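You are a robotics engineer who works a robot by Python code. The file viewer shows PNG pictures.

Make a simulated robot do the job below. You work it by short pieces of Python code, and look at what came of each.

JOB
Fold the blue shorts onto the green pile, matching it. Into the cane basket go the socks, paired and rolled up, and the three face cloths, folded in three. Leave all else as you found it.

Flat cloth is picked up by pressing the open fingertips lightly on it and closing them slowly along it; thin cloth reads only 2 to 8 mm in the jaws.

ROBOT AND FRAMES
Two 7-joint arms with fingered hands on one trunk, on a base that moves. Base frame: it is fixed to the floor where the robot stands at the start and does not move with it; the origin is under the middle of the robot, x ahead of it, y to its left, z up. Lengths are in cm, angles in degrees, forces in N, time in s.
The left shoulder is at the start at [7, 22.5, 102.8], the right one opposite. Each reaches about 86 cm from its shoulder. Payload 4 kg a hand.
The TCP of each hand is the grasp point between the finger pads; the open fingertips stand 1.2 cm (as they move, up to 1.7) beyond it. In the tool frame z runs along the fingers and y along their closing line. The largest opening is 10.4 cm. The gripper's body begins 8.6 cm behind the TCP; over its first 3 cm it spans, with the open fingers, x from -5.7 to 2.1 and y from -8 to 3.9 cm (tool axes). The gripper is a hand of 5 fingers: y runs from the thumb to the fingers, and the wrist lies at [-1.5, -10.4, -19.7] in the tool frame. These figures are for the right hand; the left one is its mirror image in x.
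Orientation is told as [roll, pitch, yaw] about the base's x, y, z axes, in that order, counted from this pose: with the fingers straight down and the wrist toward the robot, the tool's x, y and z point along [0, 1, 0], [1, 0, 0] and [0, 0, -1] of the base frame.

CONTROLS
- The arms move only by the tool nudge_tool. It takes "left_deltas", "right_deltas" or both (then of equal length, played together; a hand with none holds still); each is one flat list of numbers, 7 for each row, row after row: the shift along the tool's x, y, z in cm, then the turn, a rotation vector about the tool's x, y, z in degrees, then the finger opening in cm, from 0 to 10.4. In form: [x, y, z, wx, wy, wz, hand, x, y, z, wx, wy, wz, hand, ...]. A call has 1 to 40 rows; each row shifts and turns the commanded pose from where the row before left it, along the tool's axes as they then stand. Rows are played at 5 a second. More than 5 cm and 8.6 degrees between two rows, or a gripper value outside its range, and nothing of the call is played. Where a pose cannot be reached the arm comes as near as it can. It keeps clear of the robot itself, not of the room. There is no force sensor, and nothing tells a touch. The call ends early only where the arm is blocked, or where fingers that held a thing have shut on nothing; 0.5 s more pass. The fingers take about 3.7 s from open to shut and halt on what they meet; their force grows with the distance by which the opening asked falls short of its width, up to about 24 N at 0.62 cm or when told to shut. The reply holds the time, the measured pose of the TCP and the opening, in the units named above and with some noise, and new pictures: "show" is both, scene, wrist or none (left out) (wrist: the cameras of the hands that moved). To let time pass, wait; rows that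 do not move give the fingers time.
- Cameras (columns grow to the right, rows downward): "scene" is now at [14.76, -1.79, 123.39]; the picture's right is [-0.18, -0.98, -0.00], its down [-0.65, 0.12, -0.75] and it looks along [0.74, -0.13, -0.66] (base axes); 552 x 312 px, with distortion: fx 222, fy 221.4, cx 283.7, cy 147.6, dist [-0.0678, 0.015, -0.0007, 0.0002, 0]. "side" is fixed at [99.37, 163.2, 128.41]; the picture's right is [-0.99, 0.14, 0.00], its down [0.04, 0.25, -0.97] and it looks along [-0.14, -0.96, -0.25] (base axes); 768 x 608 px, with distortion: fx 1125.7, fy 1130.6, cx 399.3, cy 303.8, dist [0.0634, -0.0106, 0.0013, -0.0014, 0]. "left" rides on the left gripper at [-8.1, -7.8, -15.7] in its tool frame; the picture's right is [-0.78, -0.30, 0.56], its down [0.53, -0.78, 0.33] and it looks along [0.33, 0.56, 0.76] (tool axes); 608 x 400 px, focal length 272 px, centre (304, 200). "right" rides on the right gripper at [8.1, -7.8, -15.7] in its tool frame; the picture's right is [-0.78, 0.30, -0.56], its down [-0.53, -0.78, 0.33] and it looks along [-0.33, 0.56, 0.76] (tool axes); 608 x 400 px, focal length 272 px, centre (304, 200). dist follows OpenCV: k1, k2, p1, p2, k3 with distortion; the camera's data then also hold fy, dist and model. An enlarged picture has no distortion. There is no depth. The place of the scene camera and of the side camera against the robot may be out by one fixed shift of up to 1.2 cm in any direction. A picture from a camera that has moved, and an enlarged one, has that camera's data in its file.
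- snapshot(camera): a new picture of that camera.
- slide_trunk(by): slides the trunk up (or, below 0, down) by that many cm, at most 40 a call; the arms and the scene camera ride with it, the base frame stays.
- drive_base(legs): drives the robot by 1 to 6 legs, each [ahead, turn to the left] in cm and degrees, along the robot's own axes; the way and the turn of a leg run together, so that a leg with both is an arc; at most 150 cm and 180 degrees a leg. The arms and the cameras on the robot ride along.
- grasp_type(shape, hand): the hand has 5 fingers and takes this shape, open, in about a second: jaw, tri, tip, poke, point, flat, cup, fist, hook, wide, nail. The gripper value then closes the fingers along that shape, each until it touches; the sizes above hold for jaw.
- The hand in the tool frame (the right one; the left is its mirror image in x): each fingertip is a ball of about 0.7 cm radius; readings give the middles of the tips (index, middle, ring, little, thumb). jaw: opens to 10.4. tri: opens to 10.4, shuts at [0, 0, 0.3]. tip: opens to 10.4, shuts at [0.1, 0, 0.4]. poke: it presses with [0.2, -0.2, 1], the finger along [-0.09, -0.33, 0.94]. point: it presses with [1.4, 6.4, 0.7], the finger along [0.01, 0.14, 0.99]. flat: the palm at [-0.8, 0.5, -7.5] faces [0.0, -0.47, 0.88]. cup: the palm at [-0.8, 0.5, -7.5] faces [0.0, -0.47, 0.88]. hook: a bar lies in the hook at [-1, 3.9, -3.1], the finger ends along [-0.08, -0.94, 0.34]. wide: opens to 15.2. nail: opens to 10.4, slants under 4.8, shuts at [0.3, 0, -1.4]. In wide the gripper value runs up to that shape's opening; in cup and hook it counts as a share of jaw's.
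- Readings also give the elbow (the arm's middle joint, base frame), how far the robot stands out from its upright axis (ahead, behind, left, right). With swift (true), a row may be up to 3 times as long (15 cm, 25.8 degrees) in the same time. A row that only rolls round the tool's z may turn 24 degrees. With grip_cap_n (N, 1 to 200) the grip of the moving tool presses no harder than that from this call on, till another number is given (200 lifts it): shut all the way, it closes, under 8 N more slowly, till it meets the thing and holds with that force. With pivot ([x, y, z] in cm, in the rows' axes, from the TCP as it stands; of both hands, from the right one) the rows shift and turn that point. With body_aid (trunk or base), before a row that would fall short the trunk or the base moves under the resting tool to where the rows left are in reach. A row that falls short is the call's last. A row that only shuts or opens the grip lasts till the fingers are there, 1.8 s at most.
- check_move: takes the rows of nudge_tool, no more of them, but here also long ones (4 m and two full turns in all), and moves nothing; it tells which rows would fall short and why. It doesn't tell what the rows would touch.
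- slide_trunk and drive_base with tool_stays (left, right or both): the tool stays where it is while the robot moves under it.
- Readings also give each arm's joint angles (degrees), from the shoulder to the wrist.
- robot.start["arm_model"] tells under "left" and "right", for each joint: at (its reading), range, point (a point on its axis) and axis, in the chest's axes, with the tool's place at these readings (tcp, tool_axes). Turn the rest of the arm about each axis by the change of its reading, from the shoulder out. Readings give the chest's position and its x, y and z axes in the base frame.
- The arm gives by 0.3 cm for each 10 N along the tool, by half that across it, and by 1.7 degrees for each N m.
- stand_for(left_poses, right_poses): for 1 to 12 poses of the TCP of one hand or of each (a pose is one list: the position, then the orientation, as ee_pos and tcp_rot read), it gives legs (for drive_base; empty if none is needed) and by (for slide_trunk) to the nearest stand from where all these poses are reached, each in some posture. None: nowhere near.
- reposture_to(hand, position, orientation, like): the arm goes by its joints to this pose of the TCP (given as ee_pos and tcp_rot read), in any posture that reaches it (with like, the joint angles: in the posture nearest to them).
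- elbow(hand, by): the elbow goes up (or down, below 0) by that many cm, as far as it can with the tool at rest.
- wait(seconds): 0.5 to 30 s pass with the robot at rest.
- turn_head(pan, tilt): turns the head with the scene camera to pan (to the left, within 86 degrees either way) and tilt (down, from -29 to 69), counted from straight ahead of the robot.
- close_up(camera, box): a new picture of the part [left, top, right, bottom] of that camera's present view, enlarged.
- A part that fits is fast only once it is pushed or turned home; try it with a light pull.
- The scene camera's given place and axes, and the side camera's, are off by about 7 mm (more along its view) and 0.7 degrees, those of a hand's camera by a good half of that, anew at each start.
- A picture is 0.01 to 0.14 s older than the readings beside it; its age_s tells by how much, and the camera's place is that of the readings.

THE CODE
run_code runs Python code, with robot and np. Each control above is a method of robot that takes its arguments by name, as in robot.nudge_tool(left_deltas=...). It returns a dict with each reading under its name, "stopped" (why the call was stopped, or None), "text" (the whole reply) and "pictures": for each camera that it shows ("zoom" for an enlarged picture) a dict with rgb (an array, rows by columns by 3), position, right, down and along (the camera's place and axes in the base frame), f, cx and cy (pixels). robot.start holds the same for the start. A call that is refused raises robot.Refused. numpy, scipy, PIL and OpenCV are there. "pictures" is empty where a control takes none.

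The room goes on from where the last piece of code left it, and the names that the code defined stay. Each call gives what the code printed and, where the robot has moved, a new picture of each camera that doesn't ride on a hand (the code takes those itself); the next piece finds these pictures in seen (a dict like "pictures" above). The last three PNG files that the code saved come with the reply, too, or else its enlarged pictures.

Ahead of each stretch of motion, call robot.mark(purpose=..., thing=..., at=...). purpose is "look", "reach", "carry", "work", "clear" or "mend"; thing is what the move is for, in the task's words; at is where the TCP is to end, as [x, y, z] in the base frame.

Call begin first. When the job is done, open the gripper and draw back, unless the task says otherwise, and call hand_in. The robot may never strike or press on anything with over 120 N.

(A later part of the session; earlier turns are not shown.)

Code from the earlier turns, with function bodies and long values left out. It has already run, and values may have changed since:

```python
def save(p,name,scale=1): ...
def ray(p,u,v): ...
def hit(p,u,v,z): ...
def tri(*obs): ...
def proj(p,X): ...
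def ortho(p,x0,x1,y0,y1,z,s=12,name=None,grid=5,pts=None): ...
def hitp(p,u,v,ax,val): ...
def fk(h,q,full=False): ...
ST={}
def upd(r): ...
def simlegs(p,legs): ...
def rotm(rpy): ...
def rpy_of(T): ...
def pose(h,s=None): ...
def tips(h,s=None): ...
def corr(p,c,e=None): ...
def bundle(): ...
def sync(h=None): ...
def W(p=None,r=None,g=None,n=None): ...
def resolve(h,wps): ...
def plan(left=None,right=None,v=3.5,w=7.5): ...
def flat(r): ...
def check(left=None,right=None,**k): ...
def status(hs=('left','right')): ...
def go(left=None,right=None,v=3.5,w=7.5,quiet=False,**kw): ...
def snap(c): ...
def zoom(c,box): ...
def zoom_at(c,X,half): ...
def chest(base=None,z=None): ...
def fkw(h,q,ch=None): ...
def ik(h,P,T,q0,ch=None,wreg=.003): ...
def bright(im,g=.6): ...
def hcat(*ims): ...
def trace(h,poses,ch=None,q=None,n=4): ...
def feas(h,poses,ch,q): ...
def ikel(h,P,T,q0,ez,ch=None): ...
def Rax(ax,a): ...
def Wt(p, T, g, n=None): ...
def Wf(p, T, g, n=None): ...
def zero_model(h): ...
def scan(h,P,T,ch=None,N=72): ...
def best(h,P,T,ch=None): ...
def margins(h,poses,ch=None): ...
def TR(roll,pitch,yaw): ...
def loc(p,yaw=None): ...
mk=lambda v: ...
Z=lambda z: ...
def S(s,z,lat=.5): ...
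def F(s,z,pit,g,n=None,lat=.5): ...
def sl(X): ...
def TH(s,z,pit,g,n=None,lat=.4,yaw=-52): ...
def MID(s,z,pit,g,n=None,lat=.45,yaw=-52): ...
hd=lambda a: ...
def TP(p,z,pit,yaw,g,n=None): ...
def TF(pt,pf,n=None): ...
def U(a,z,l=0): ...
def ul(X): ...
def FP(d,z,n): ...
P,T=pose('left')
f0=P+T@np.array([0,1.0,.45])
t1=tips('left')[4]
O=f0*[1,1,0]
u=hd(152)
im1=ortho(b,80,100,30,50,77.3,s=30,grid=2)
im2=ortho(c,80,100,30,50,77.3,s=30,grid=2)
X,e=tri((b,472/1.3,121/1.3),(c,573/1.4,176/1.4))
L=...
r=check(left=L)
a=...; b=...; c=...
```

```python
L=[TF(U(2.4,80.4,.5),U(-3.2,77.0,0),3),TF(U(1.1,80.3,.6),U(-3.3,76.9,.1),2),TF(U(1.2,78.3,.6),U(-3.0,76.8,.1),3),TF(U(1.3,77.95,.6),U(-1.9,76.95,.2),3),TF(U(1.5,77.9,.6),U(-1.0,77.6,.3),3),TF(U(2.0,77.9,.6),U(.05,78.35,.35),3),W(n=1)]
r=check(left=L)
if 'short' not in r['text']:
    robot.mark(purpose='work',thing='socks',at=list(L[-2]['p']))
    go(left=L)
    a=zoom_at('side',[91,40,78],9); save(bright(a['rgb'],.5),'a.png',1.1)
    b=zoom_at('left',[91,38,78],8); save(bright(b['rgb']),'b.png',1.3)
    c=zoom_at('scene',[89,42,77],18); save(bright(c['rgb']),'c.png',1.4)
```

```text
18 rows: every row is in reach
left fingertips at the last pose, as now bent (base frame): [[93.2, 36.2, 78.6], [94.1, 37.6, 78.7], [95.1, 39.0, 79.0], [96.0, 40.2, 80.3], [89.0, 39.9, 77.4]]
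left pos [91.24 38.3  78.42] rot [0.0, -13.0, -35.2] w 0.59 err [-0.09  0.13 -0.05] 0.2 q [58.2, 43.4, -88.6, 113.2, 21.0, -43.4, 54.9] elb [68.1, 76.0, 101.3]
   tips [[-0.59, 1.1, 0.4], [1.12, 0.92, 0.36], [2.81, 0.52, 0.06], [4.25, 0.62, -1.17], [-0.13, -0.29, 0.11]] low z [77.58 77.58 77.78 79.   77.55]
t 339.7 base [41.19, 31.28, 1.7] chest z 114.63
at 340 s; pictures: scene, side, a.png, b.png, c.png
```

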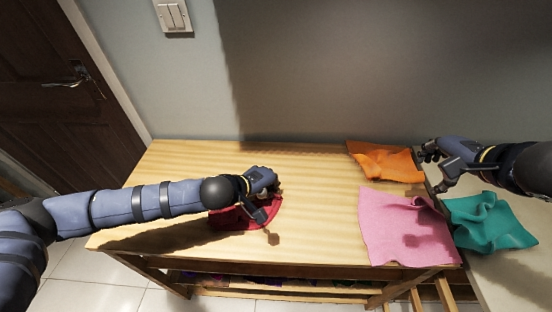

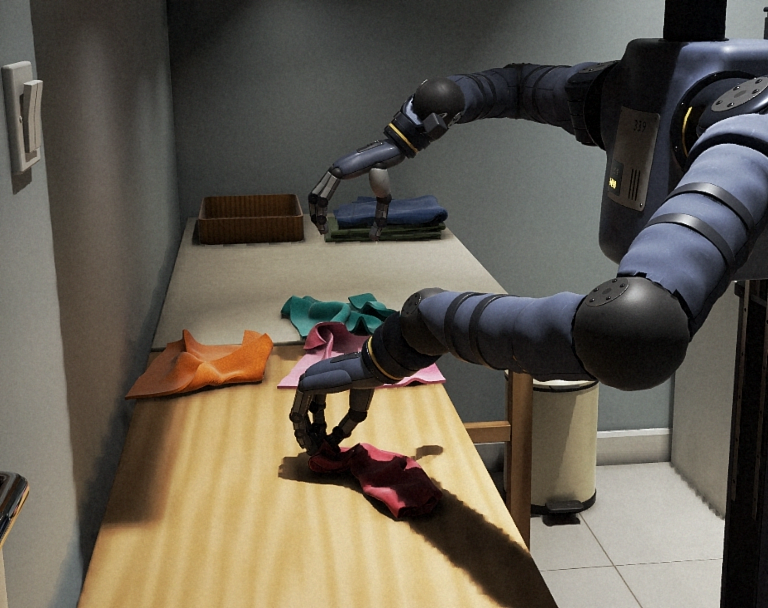

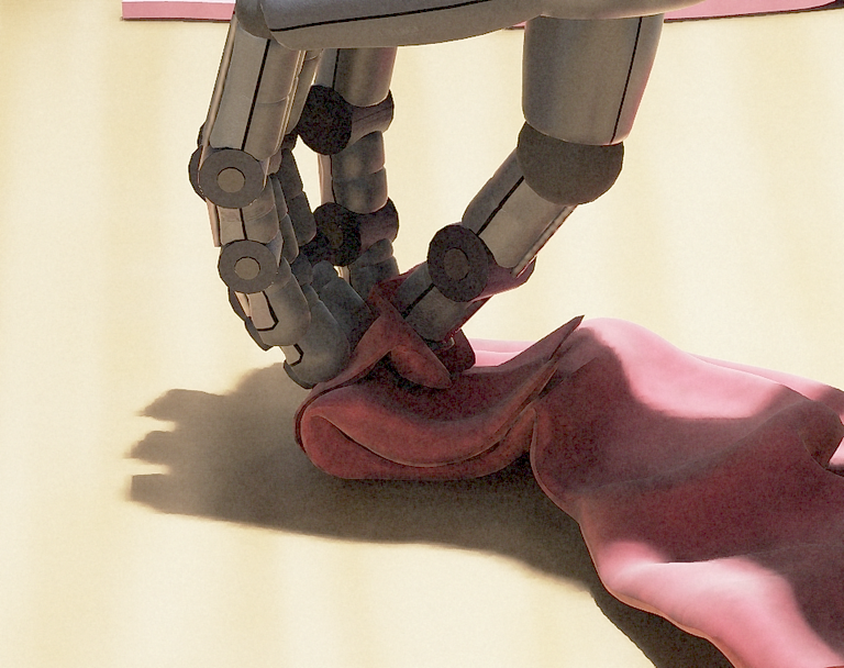

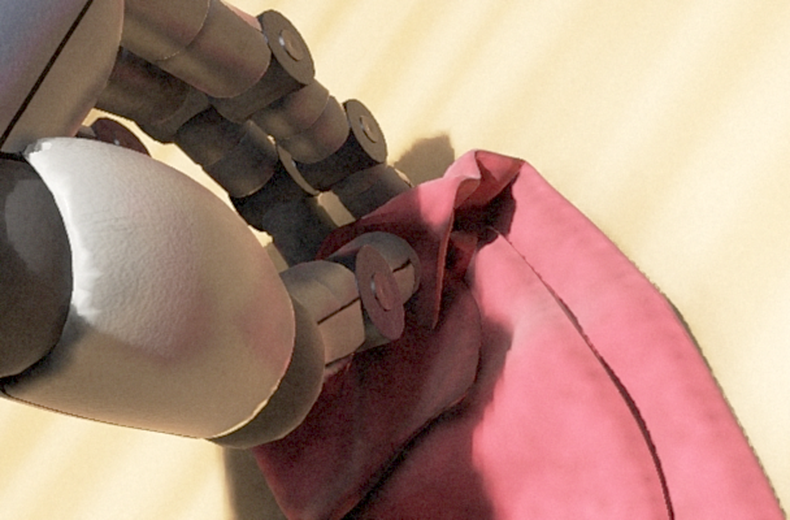

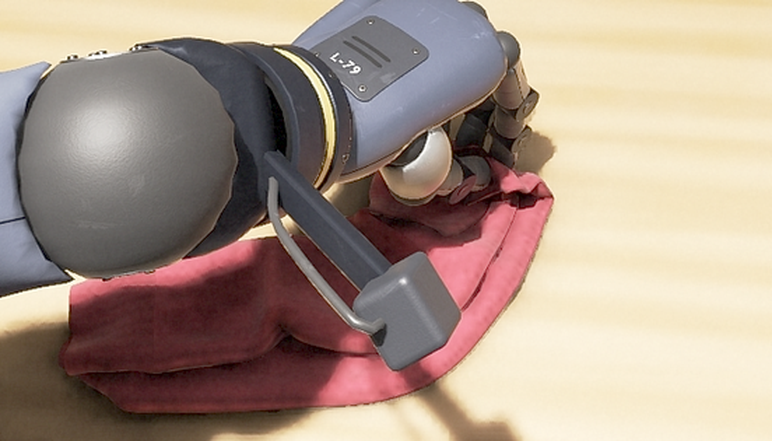

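```python
b=zoom_at('left',[90,39,77.5],11)
im1=ortho(b,82,98,31,47,77.3,s=36,grid=2);im2=ortho(c,82,98,31,47,77.3,s=36,grid=2)
save(np.hstack([bright(im1,.5),bright(im2,.5)]),'b.png',1)
for nm,uv in [('U left apex',(300,435)),('upper tip',(583,318)),('lower tip',(450,385))]:
    for yy in (39,41.5): X=hitp(a,uv[0]/1.1,uv[1]/1.1,1,yy);print(nm,X,ul(X))
print([ul(t) for t in tips('left')])
```

```text
U left apex [93.6 39.  75.6] a -0.5 l 2.3 z 75.6
U left apex [93.7 41.5 76.6] a 0.6 l 4.5 z 76.6
upper tip [87.5 39.  77.8] a 4.9 l -0.6 z 77.8
upper tip [87.8 41.5 78.8] a 5.8 l 1.8 z 78.8
lower tip [90.4 39.  76.5] a 2.3 l 0.8 z 76.5
lower tip [90.6 41.5 77.5] a 3.3 l 3.1 z 77.5
['a 0.2 l -0.2 z 78.3', 'a 0.1 l 1.5 z 78.3', 'a 0.4 l 3.3 z 78.5', 'a 0.4 l 4.7 z 79.7', 'a 1.5 l 0.5 z 78.2']
at 340 s; pictures: b.png
```

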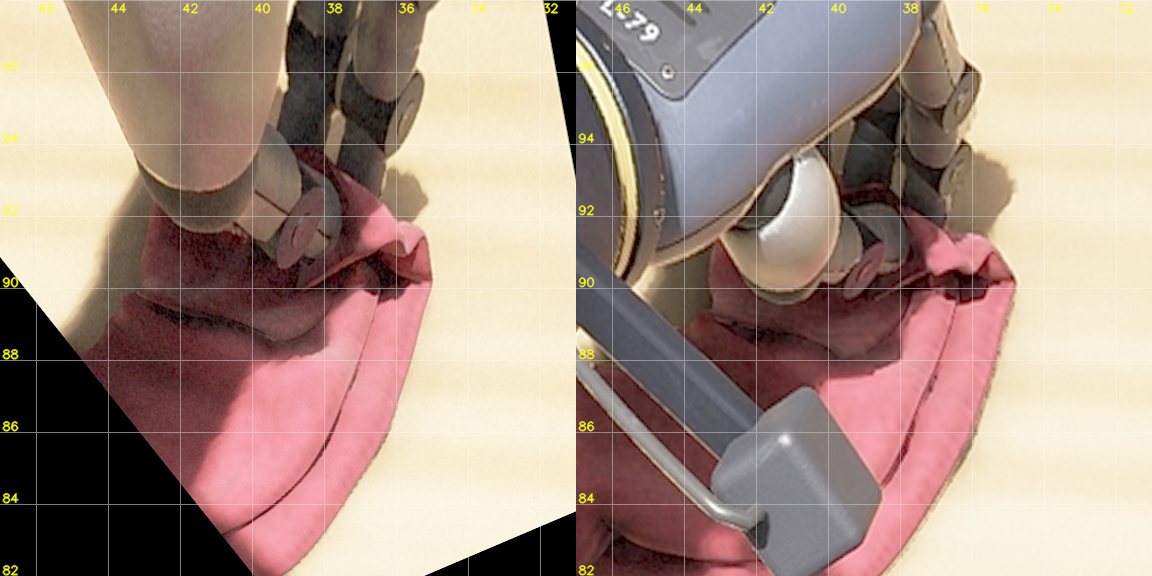

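```python
L=[TF(U(2.8,78.05,.6),U(-.9,78.3,.3),4),TF(U(4.0,77.95,.8),U(-1.9,77.8,.3),4),TF(U(4.1,77.8,.8),U(-1.8,76.78,.3),2),W(n=1)]
robot.mark(purpose='work',thing='socks',at=list(L[-2]['p']))
go(left=L)
a=zoom_at('side',[91,40,78],9); save(bright(a['rgb'],.5),'a.png',1.1)
b=zoom_at('left',[90.5,38.5,77.5],8); save(bright(b['rgb']),'b.png',1.3)
print([ul(t) for t in tips('left')])
```

```text
left pos [91.22 38.24 77.7 ] rot [-0.1, 9.3, -32.8] w 4.46 err [-0.15  0.03  0.07] 0.5 q [70.3, 33.1, -93.3, 102.4, 51.6, -58.7, 43.6] elb [73.7, 71.2, 104.8]
   tips [[-0.63, 2.94, 0.36], [1.2, 2.87, 0.38], [2.78, 2.94, 0.02], [4.29, 3.2, -1.26], [0.04, -3.05, 0.28]] low z [76.17 76.16 76.5  77.72 77.22]
t 343.3 base [41.19, 31.28, 1.7] chest z 114.6
['a -1.5 l -0.4 z 76.9', 'a -1.6 l 1.5 z 76.9', 'a -1.9 l 3.0 z 77.2', 'a -2.5 l 4.5 z 78.4', 'a 4.3 l 0.8 z 77.9']
at 343 s; pictures: scene, side, a.png, b.png
```

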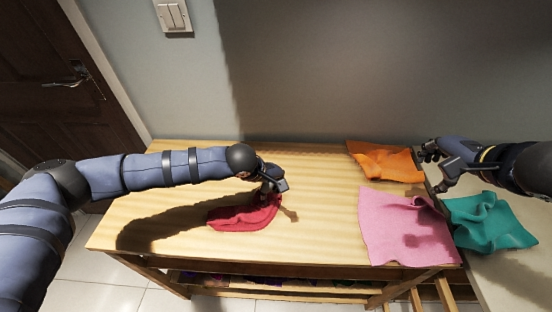

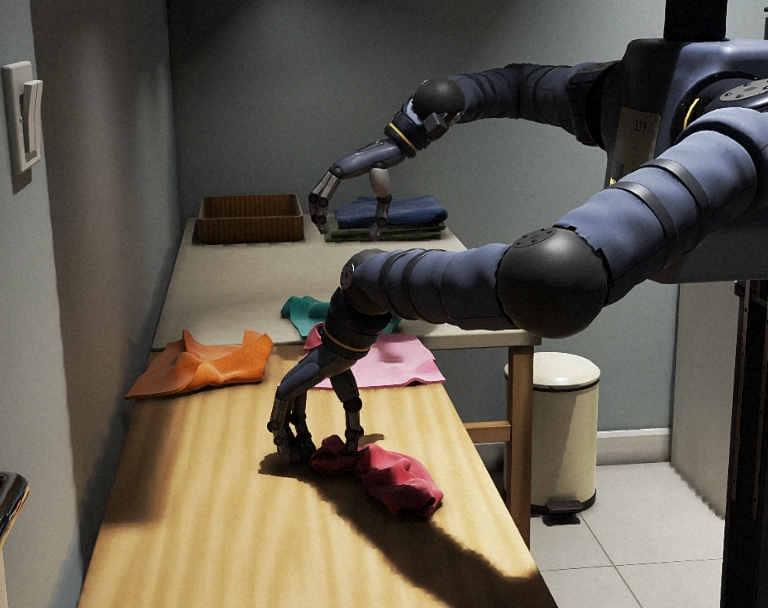

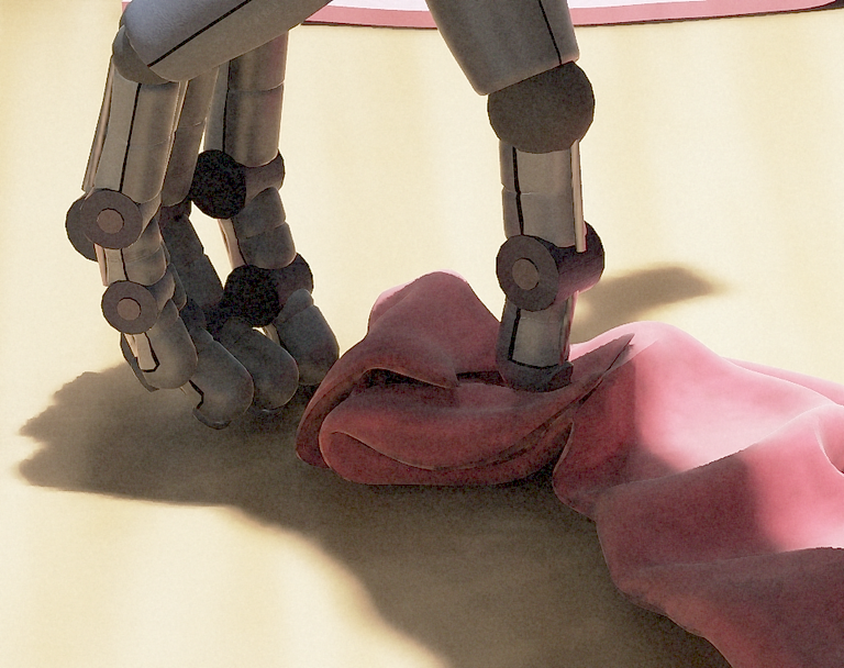

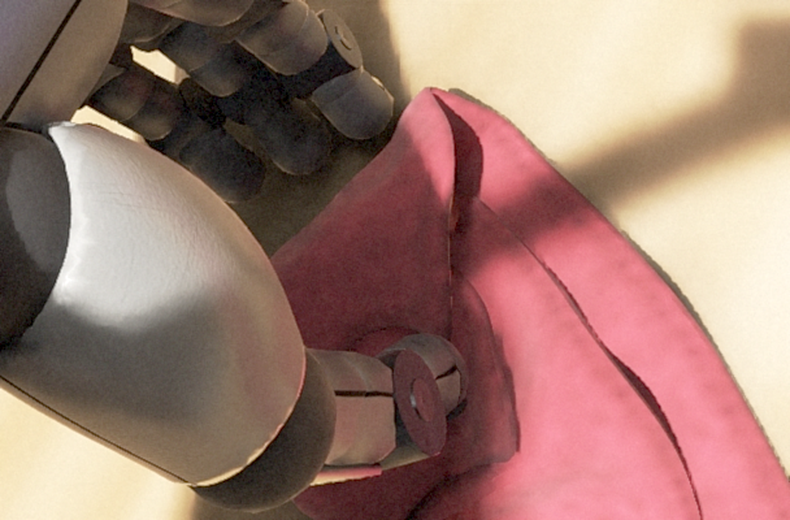

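```python
L=[TF(U(4.1,77.8,.8),U(-.3,76.78,.4),3),TF(U(4.1,77.8,.8),U(1.1,76.8,.5),4),TF(U(4.1,77.8,.8),U(1.85,77.0,.6),3),W(g=.3,n=2),W(n=1)]
robot.mark(purpose='work',thing='socks',at=list(L[-3]['p']))
go(left=L)
a=zoom_at('side',[89.5,40,78],9); save(bright(a['rgb'],.5),'a.png',1.1)
b=zoom_at('left',[89.5,39,78],8); save(bright(b['rgb']),'b.png',1.3)
c=zoom_at('scene',[87,43,77],18); save(bright(c['rgb']),'c.png',1.4)
print([ul(t) for t in tips('left')])
```

```text
left pos [89.79 39.33 77.66] rot [-0.2, 19.2, -33.2] w 0.59 err [-0.09  0.16 -0.07] 0.4 q [72.5, 30.6, -93.6, 98.8, 62.0, -65.7, 38.3] elb [74.7, 70.0, 105.6]
   tips [[-0.6, 1.08, 0.44], [1.16, 1.04, 0.36], [2.79, 0.54, 0.11], [4.27, 0.77, -1.23], [-0.13, -0.63, 0.1]] low z [76.19 76.27 76.67 77.85 77.07]
t 346.6 base [41.19, 31.28, 1.7] chest z 114.59
['a 2.2 l 0.1 z 76.9', 'a 2.0 l 1.9 z 77.0', 'a 2.3 l 3.5 z 77.4', 'a 1.5 l 4.9 z 78.6', 'a 3.6 l 0.7 z 77.8']
at 347 s; pictures: scene, side, a.png, b.png, c.png
```

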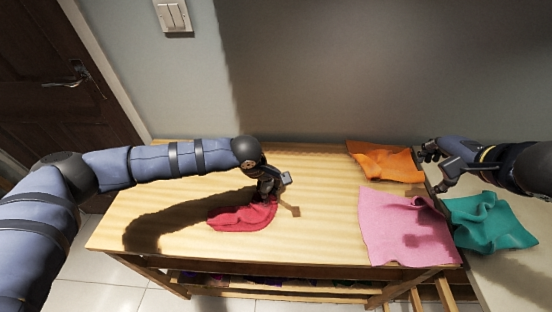

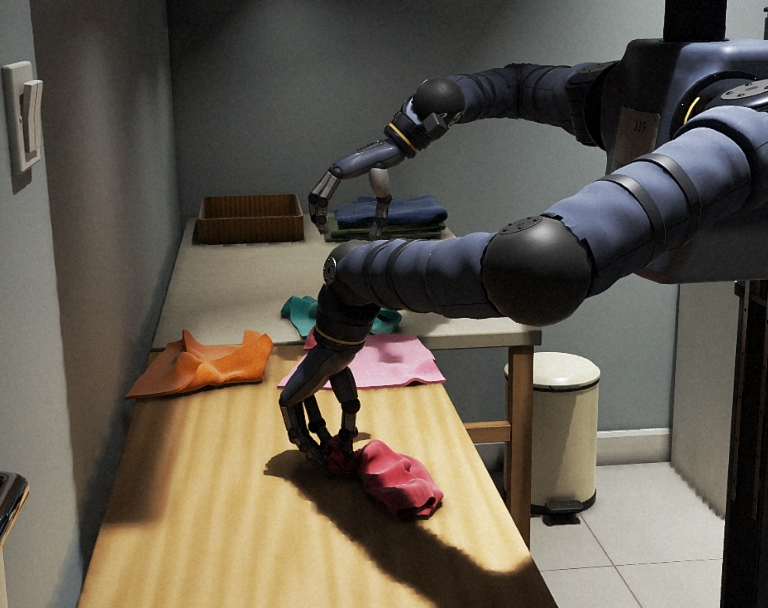

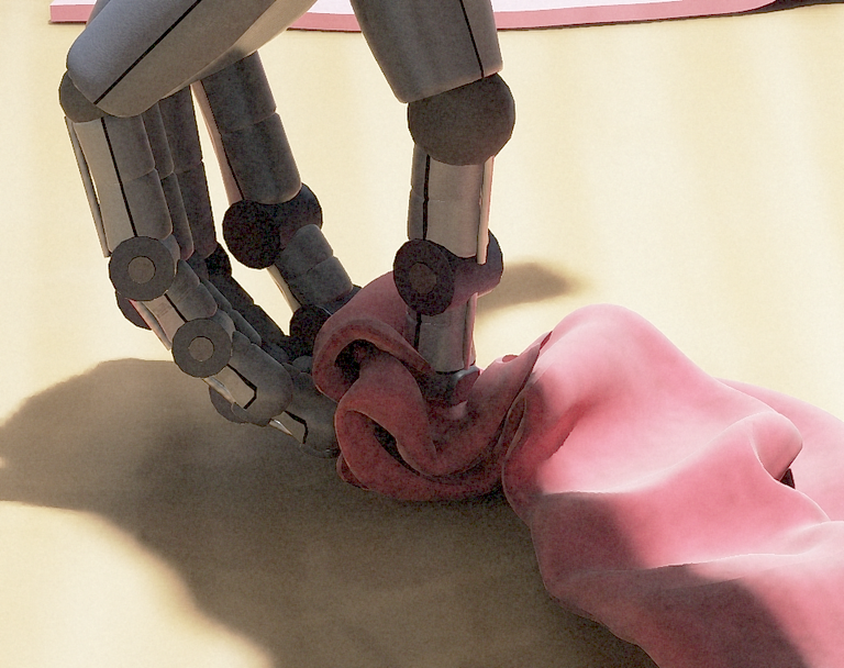

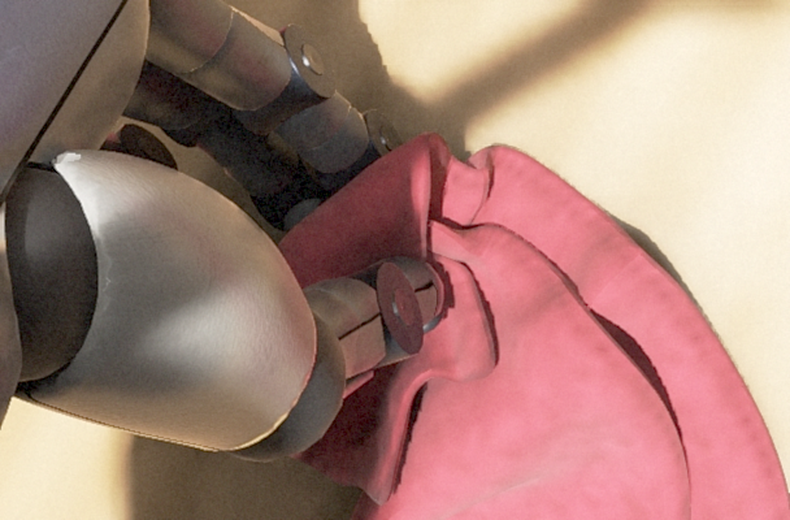

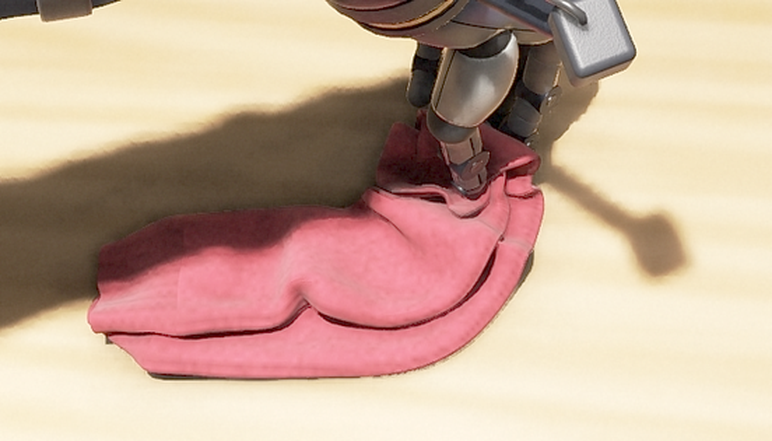

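```python
L=[W([89.6,39.5,79.2],[0,-3,-37],.3,3),W([88.5,40.4,80.3],[0,-26,-47],.3,3),W([87.0,41.6,80.0],[0,-42,-58],.3,3),W([85.9,42.3,78.85],[0,-48,-66],.3,2)]
r=check(left=L)
if 'short' not in r['text']:
    robot.mark(purpose='work',thing='socks',at=list(L[-1]['p']))
    go(left=L)
    a=zoom_at('side',[86,43,78],11); save(bright(a['rgb'],.5),'a.png',1.1)
    b=zoom_at('left',[86,42,78],9); save(bright(b['rgb']),'b.png',1.3)
    c=zoom_at('scene',[85,44,77],16); save(bright(c['rgb']),'c.png',1.4)
```

```text
11 rows: every row is in reach
left fingertips at the last pose, as now bent (base frame): [[85.7, 41.2, 79.3], [87.2, 41.9, 79.3], [88.5, 43.2, 79.1], [89.6, 44.6, 80.1], [85.6, 42.7, 78.3]]
left pos [85.82 42.52 78.75] rot [-0.1, -48.1, -65.8] w 0.46 err [-0.08  0.22 -0.1 ] 0.2 q [31.0, 56.5, -70.1, 99.5, 1.3, 29.1, 46.0] elb [57.1, 80.8, 98.0]
   tips [[-0.56, 0.92, 0.46], [1.06, 0.81, 0.43], [2.79, 0.27, 0.04], [4.25, 0.52, -1.22], [-0.09, -0.87, 0.24]] low z [78.43 78.36 78.22 79.25 77.24]
t 349.3 base [41.19, 31.28, 1.7] chest z 114.56
at 349 s; pictures: scene, side, a.png, b.png, c.png
```

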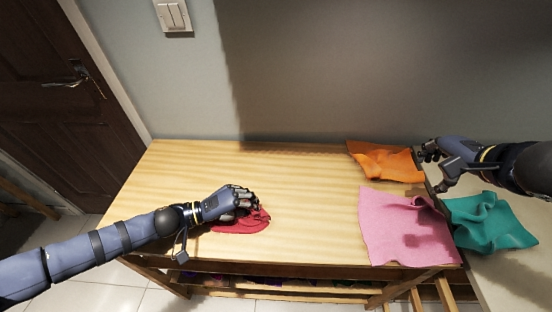

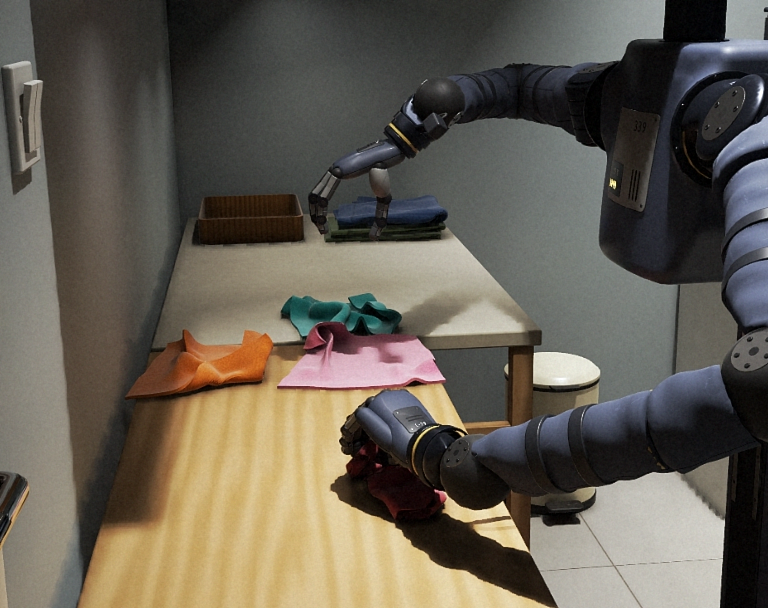

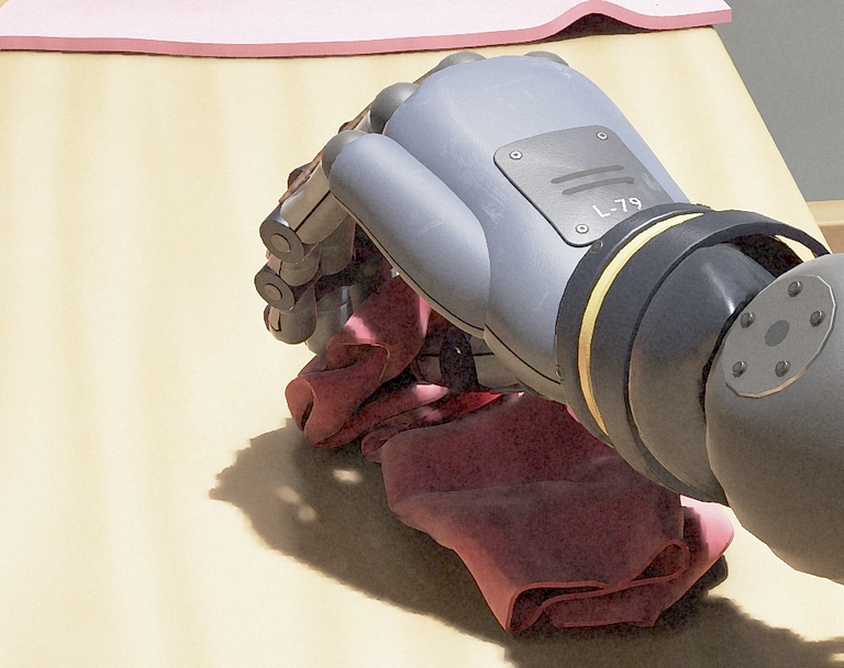

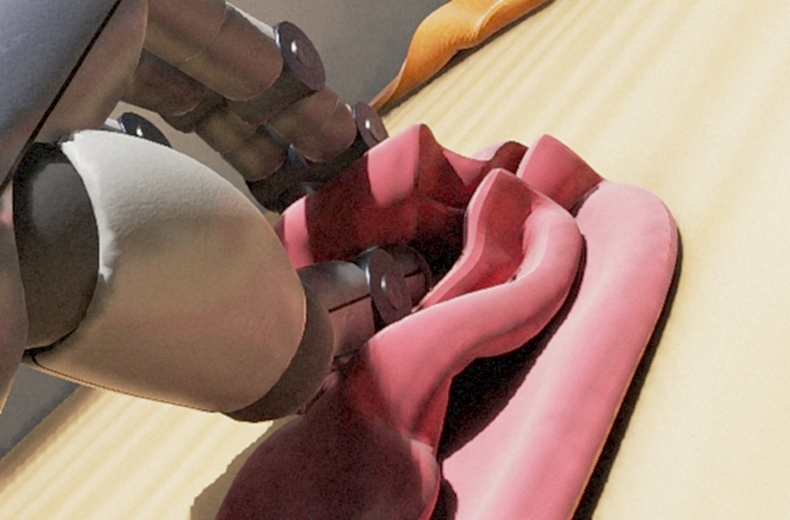

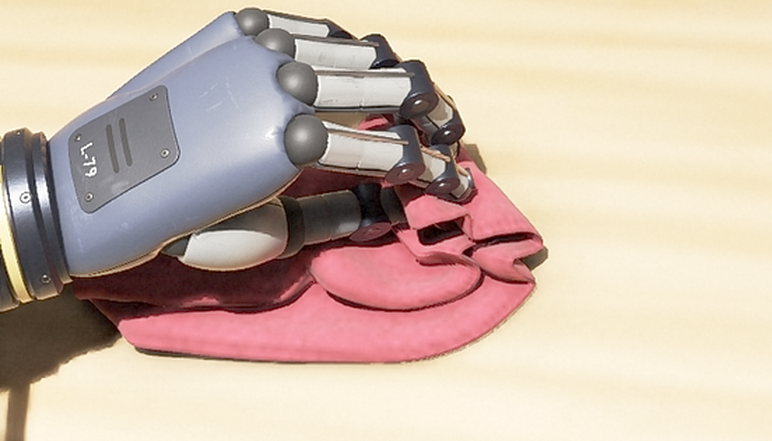

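```python
P,T=pose('left');f0=P+T@np.array([0,.87,.45]);t1=tips('left')[4];print(f0,t1)
O=f0*[1,1,0];u=hd(112)
L=[TF(U(3.4,78.0),U(.2,78.85),4),TF(U(6.2,78.3),U(.5,78.2),5),W(n=1)]
r=check(left=L)
if 'short' not in r['text']:
    robot.mark(purpose='work',thing='socks',at=list(L[-2]['p']))
    go(left=L)
    a=zoom_at('side',[86,43,78],10); save(bright(a['rgb'],.5),'a.png',1.1)
    b=zoom_at('left',[86,42,78],9); save(bright(b['rgb']),'b.png',1.3)
    c=zoom_at('scene',[85,44,77],16); save(bright(c['rgb']),'c.png',1.4)
```

```text
[86.19475427 41.68421797 79.09702685] [85.57253456 42.85006065 77.94227429]
10 rows: every row is in reach
left fingertips at the last pose, as now bent (base frame): [[84.6, 43.9, 78.0], [86.2, 44.5, 78.1], [87.6, 45.7, 78.5], [89.0, 46.1, 79.7], [84.4, 45.7, 78.3]]
left pos [84.85 44.97 78.49] rot [-0.3, 0.6, -68.2] w 4.12 err [-0.09  0.19 -0.11] 0.5 q [97.9, 46.6, -129.8, 113.5, -94.5, 20.5, 173.6] elb [70.2, 77.7, 115.6]
   tips [[-0.56, 2.78, 0.37], [1.05, 2.84, 0.42], [2.81, 2.79, 0.01], [4.21, 2.98, -1.22], [0.02, -2.85, 0.29]] low z [77.39 77.33 77.74 78.96 77.53]
t 355.5 base [41.19, 31.28, 1.7] chest z 113.61
at 356 s; pictures: scene, side, a.png, b.png, c.png
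```

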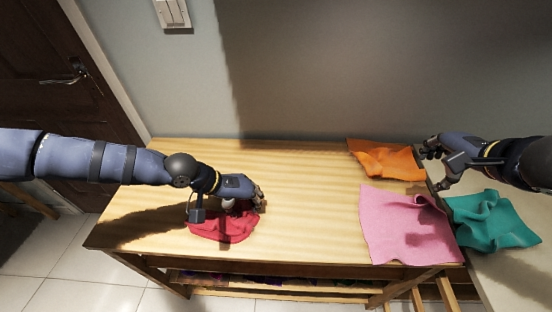

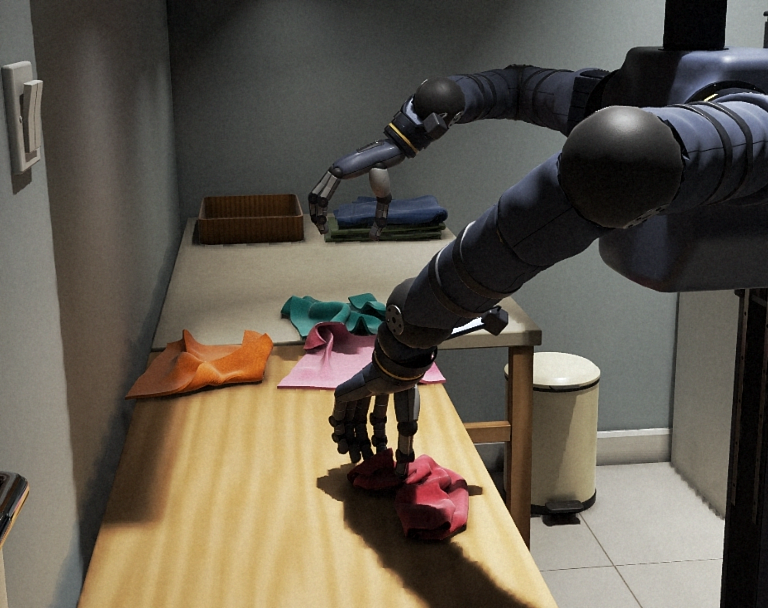

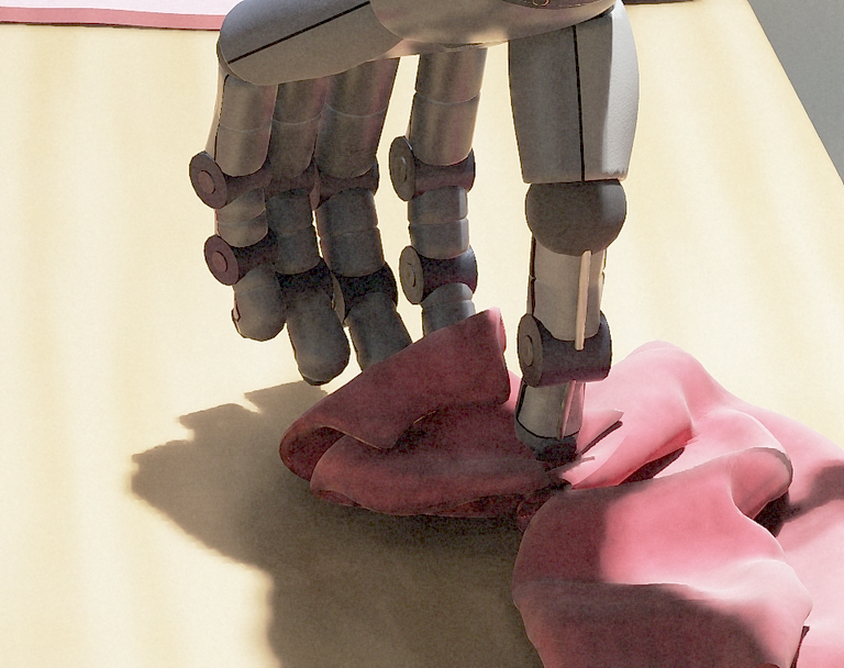

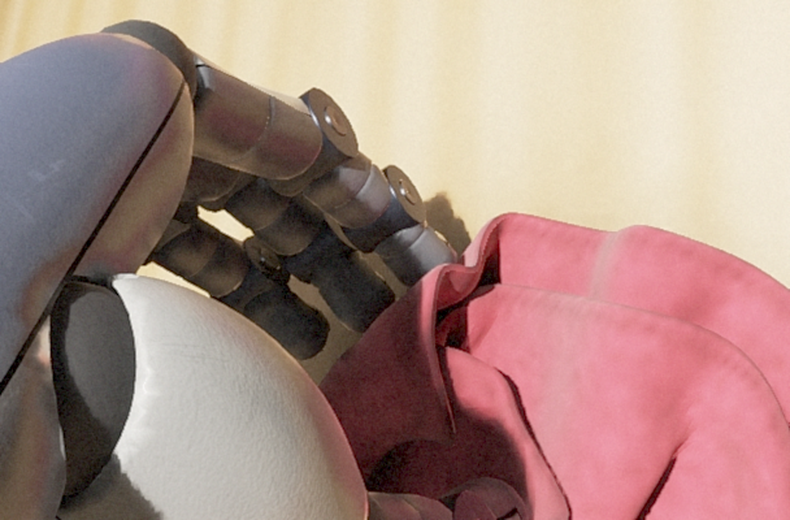

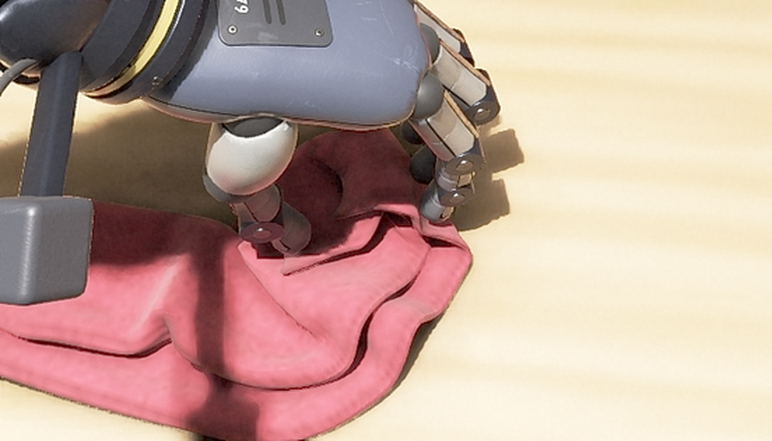

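```python
s_=zoom_at('scene',[82,50,77],22)
im1=ortho(s_,70,94,36,66,76.3,s=26,grid=2);save(bright(im1),'a.png',1)
a=zoom_at('side',[82,52,77],13); save(bright(a['rgb'],.5),'b.png',1.1)
P,T=pose('left')
r=check(left=[W(P+Z(5),None,4.5),W(P+Z(12)+[0,4,0],None,5.5)])
```

```text
5 rows: every row is in reach
left fingertips at the last pose, as now bent (base frame): [[85.3, 46.5, 90.0], [86.9, 47.1, 89.9], [88.5, 47.7, 90.3], [89.9, 48.1, 91.5], [83.8, 52.0, 90.1]]
at 356 s; pictures: scene, side, a.png, b.png
```

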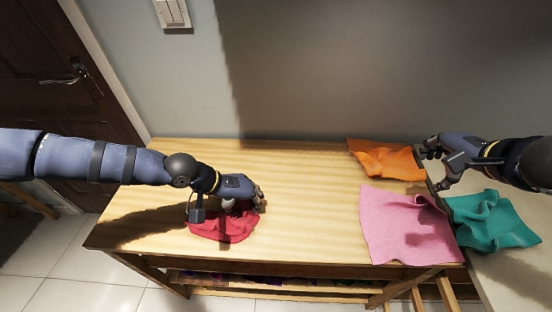

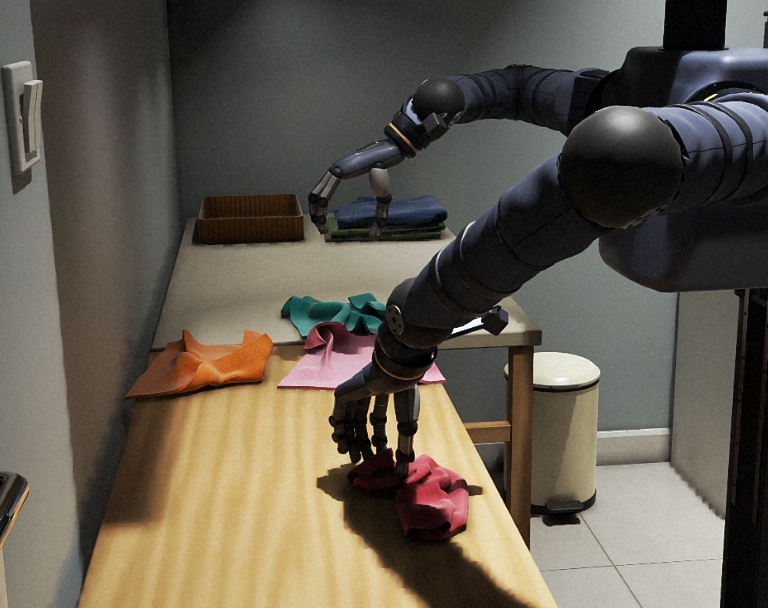

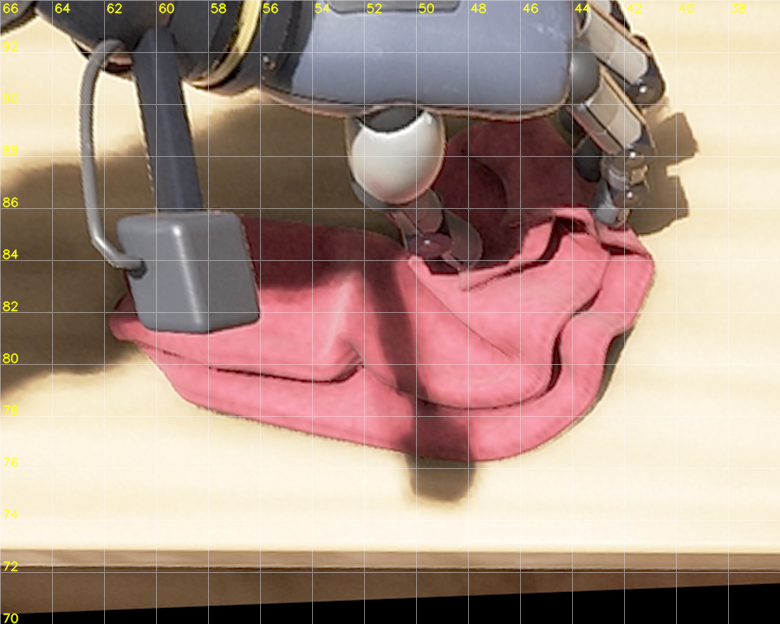

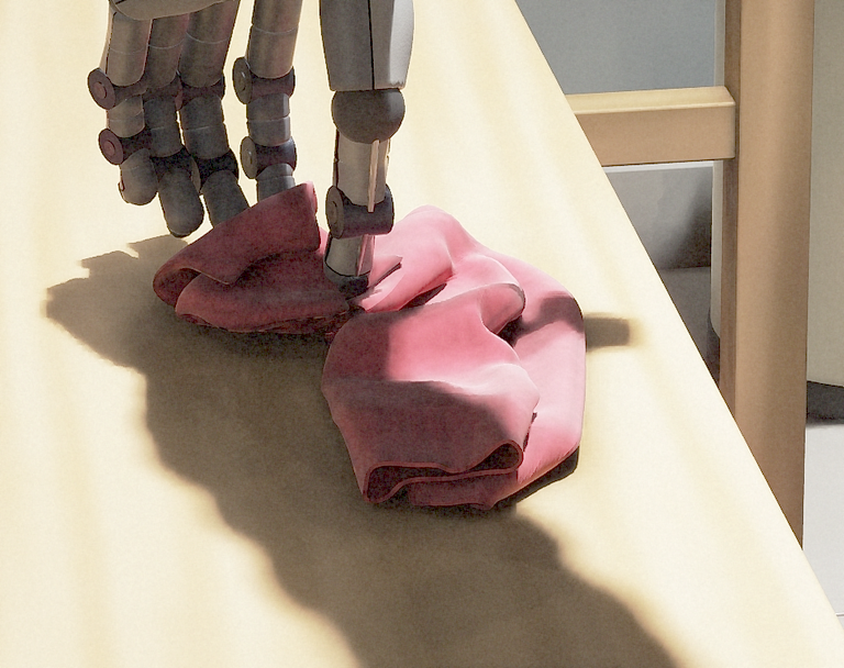

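```python
P,T=pose('left')
robot.mark(purpose='mend',thing='socks',at=list(P+[-17,2,15]))
go(left=[W(P+Z(4.5),None,4.5,2),W(P+Z(15)+[0,2,0],None,5.5)])
r=upd(robot.drive_base(legs=[[-17,0]]));print(r['stopped']);sync('left');sync('right');status()
s_=zoom_at('scene',[83,50,77],22)
im1=ortho(s_,70,94,36,66,76.3,s=26,grid=2);save(bright(im1),'a.png',1)
a=zoom_at('side',[84,48,77],11); save(bright(a['rgb'],.5),'b.png',1.1)
q0=np.array(ST['left_joint angles'])
Pt=np.array([85,44,87.]);Rt=[0,10,-48]
q1,e=ikel('left',Pt,Rt,np.array([60,25,-75,75,75,-60,-10.]),100);print(q1.round(0),e)
for t in np.linspace(0,1,7):
    p,T_,pts=fkw('left',q0+(q1-q0)*t);print(round(t,2),p.round(0),(p+T_@[-8.1,-7.8,-15.7]).round(0),pts[3].round(0))
```

```text
left pos [84.83 47.4  93.44] rot [-0.5, 0.2, -68.8] w 5.38 err [-0.02  0.43 -0.05] 1.2 q [110.6, 58.6, -115.7, 119.9, -73.0, 42.4, 161.5] elb [64.09, 81.8, 119.5]
   tips [[-0.54, 3.5, 0.4], [1.05, 3.43, 0.45], [2.79, 3.51, 0.03], [4.21, 3.9, -1.16], [-0.03, -3.46, 0.37]] low z [92.33 92.27 92.67 93.85 92.38]
t 357.2 base [41.19, 31.28, 1.7] chest z 113.68
None
left pos [67.73 46.78 93.31] rot [-0.5, 0.2, -68.8] w 5.38 err [0. 0. 0.] 0.0 q [110.6, 58.6, -115.8, 119.8, -73.1, 42.4, 161.6] elb [47.0, 81.2, 119.4]
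   tips [[-0.54, 3.5, 0.4], [1.05, 3.43, 0.45], [2.79, 3.51, 0.03], [4.21, 3.9, -1.16], [-0.03, -3.46, 0.37]] low z [92.2  92.14 92.54 93.72 92.25]
right pos [67.93  2.47 96.93] rot [0.0, -9.6, -0.3] w 5.87 err [0. 0. 0.] 0.0 q [98.8, 87.3, -96.4, 143.7, 50.4, -68.6, 66.6] elb [36.3, -24.3, 114.0]
   tips [[0.59, 3.67, 0.44], [-1.07, 3.67, 0.4], [-2.79, 3.73, 0.03], [-4.3, 3.92, -1.24], [-0.1, -3.79, 0.31]] low z [96.41 96.45 96.82 98.11 95.29]
t 359.3 base [23.82, 30.77, 2.1] chest z 113.68
[ 61.  26. -51.  80.  63. -81. -10.] 3.1128269551020614e-05
0.0 [68. 47. 93.] [ 58.  51. 109.] [ 47.  81. 119.]
0.17 [ 74.  37. 101.] [ 61.  48. 110.] [ 50.  79. 118.]
0.33 [ 83.  34. 109.] [ 66.  44. 111.] [ 53.  77. 115.]
0.5 [ 92.  37. 112.] [ 73.  40. 112.] [ 55.  75. 112.]
0.67 [ 97.  43. 106.] [ 78.  39. 110.] [ 57.  72. 108.]
0.83 [94. 46. 95.] [ 79.  40. 106.] [ 57.  70. 104.]
1.0 [85. 44. 87.] [ 76.  42. 104.] [ 57.  67. 100.]
at 359 s; pictures: scene, side, a.png, b.png
```

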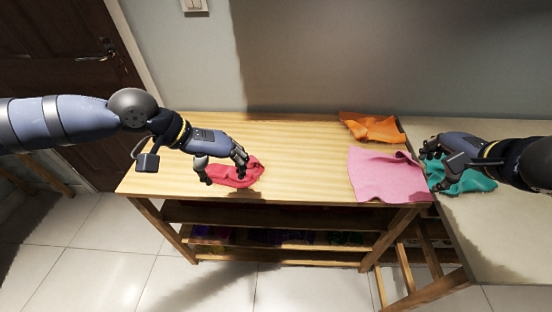

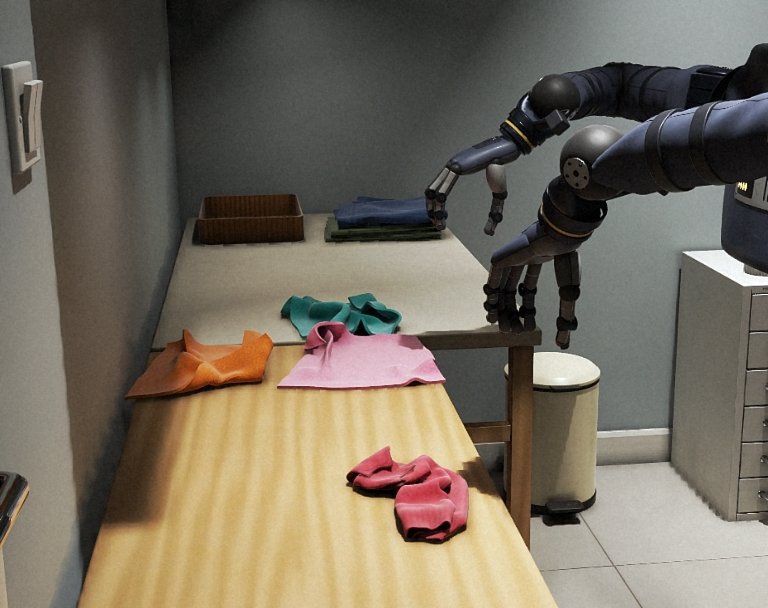

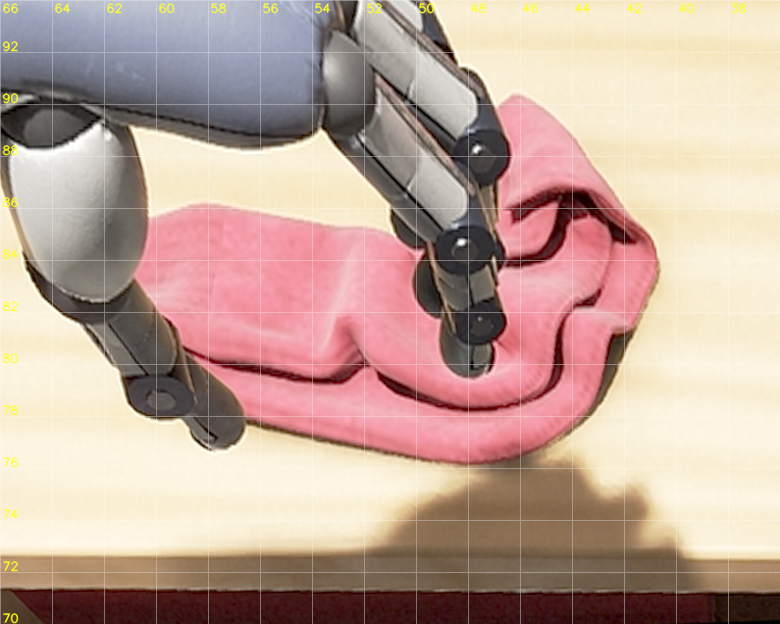

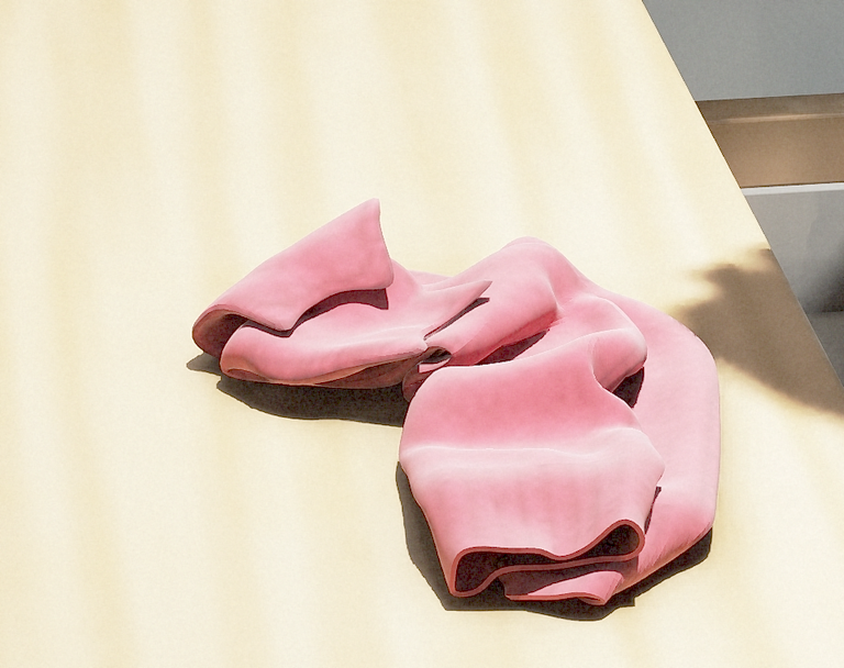

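```python
Pt=np.array([85,45.5,86.]);Rt=[0,10,-45]
q1,e=ikel('left',Pt,Rt,np.array([60,25,-75,75,75,-60,-10.]),100);print(q1.round(0),e)
robot.mark(purpose='reach',thing='socks',at=list(Pt))
try:
    r=upd(robot.reposture_to(hand='left',position=list(Pt),orientation=Rt,like=list(q1)));print(r['stopped']);sync('left');status(['left'])
except robot.Refused as e: print('refused',e)
a=zoom_at('side',[84,48,77],11)
b=zoom_at('left',[84,48,77.5],12); save(bright(b['rgb']),'b.png',1.4)
s_=zoom_at('scene',[83,50,77],22)
im1=ortho(s_,74,94,37,64,77,s=26,grid=2);im2=ortho(b,74,94,37,64,77,s=26,grid=2);save(np.vstack([bright(im1),bright(im2)]),'a.png',1)
```

```text
[ 60.  28. -53.  80.  63. -79.  -7.] 2.6224096089622412e-05
None
left pos [84.97 45.53 85.95] rot [0.1, 10.0, -45.1] w 5.41 err [0. 0. 0.] 0.0 q [59.9, 27.7, -51.7, 80.3, 62.5, -79.1, -7.9] elb [56.1, 68.2, 99.7]
   tips [[-0.54, 3.5, 0.4], [1.05, 3.43, 0.45], [2.79, 3.51, 0.03], [4.21, 3.9, -1.16], [-0.03, -3.46, 0.37]] low z [84.25 84.21 84.62 85.72 85.49]
t 363.3 base [23.81, 30.77, 2.1] chest z 113.68
at 363 s; pictures: scene, side, b.png, a.png
```

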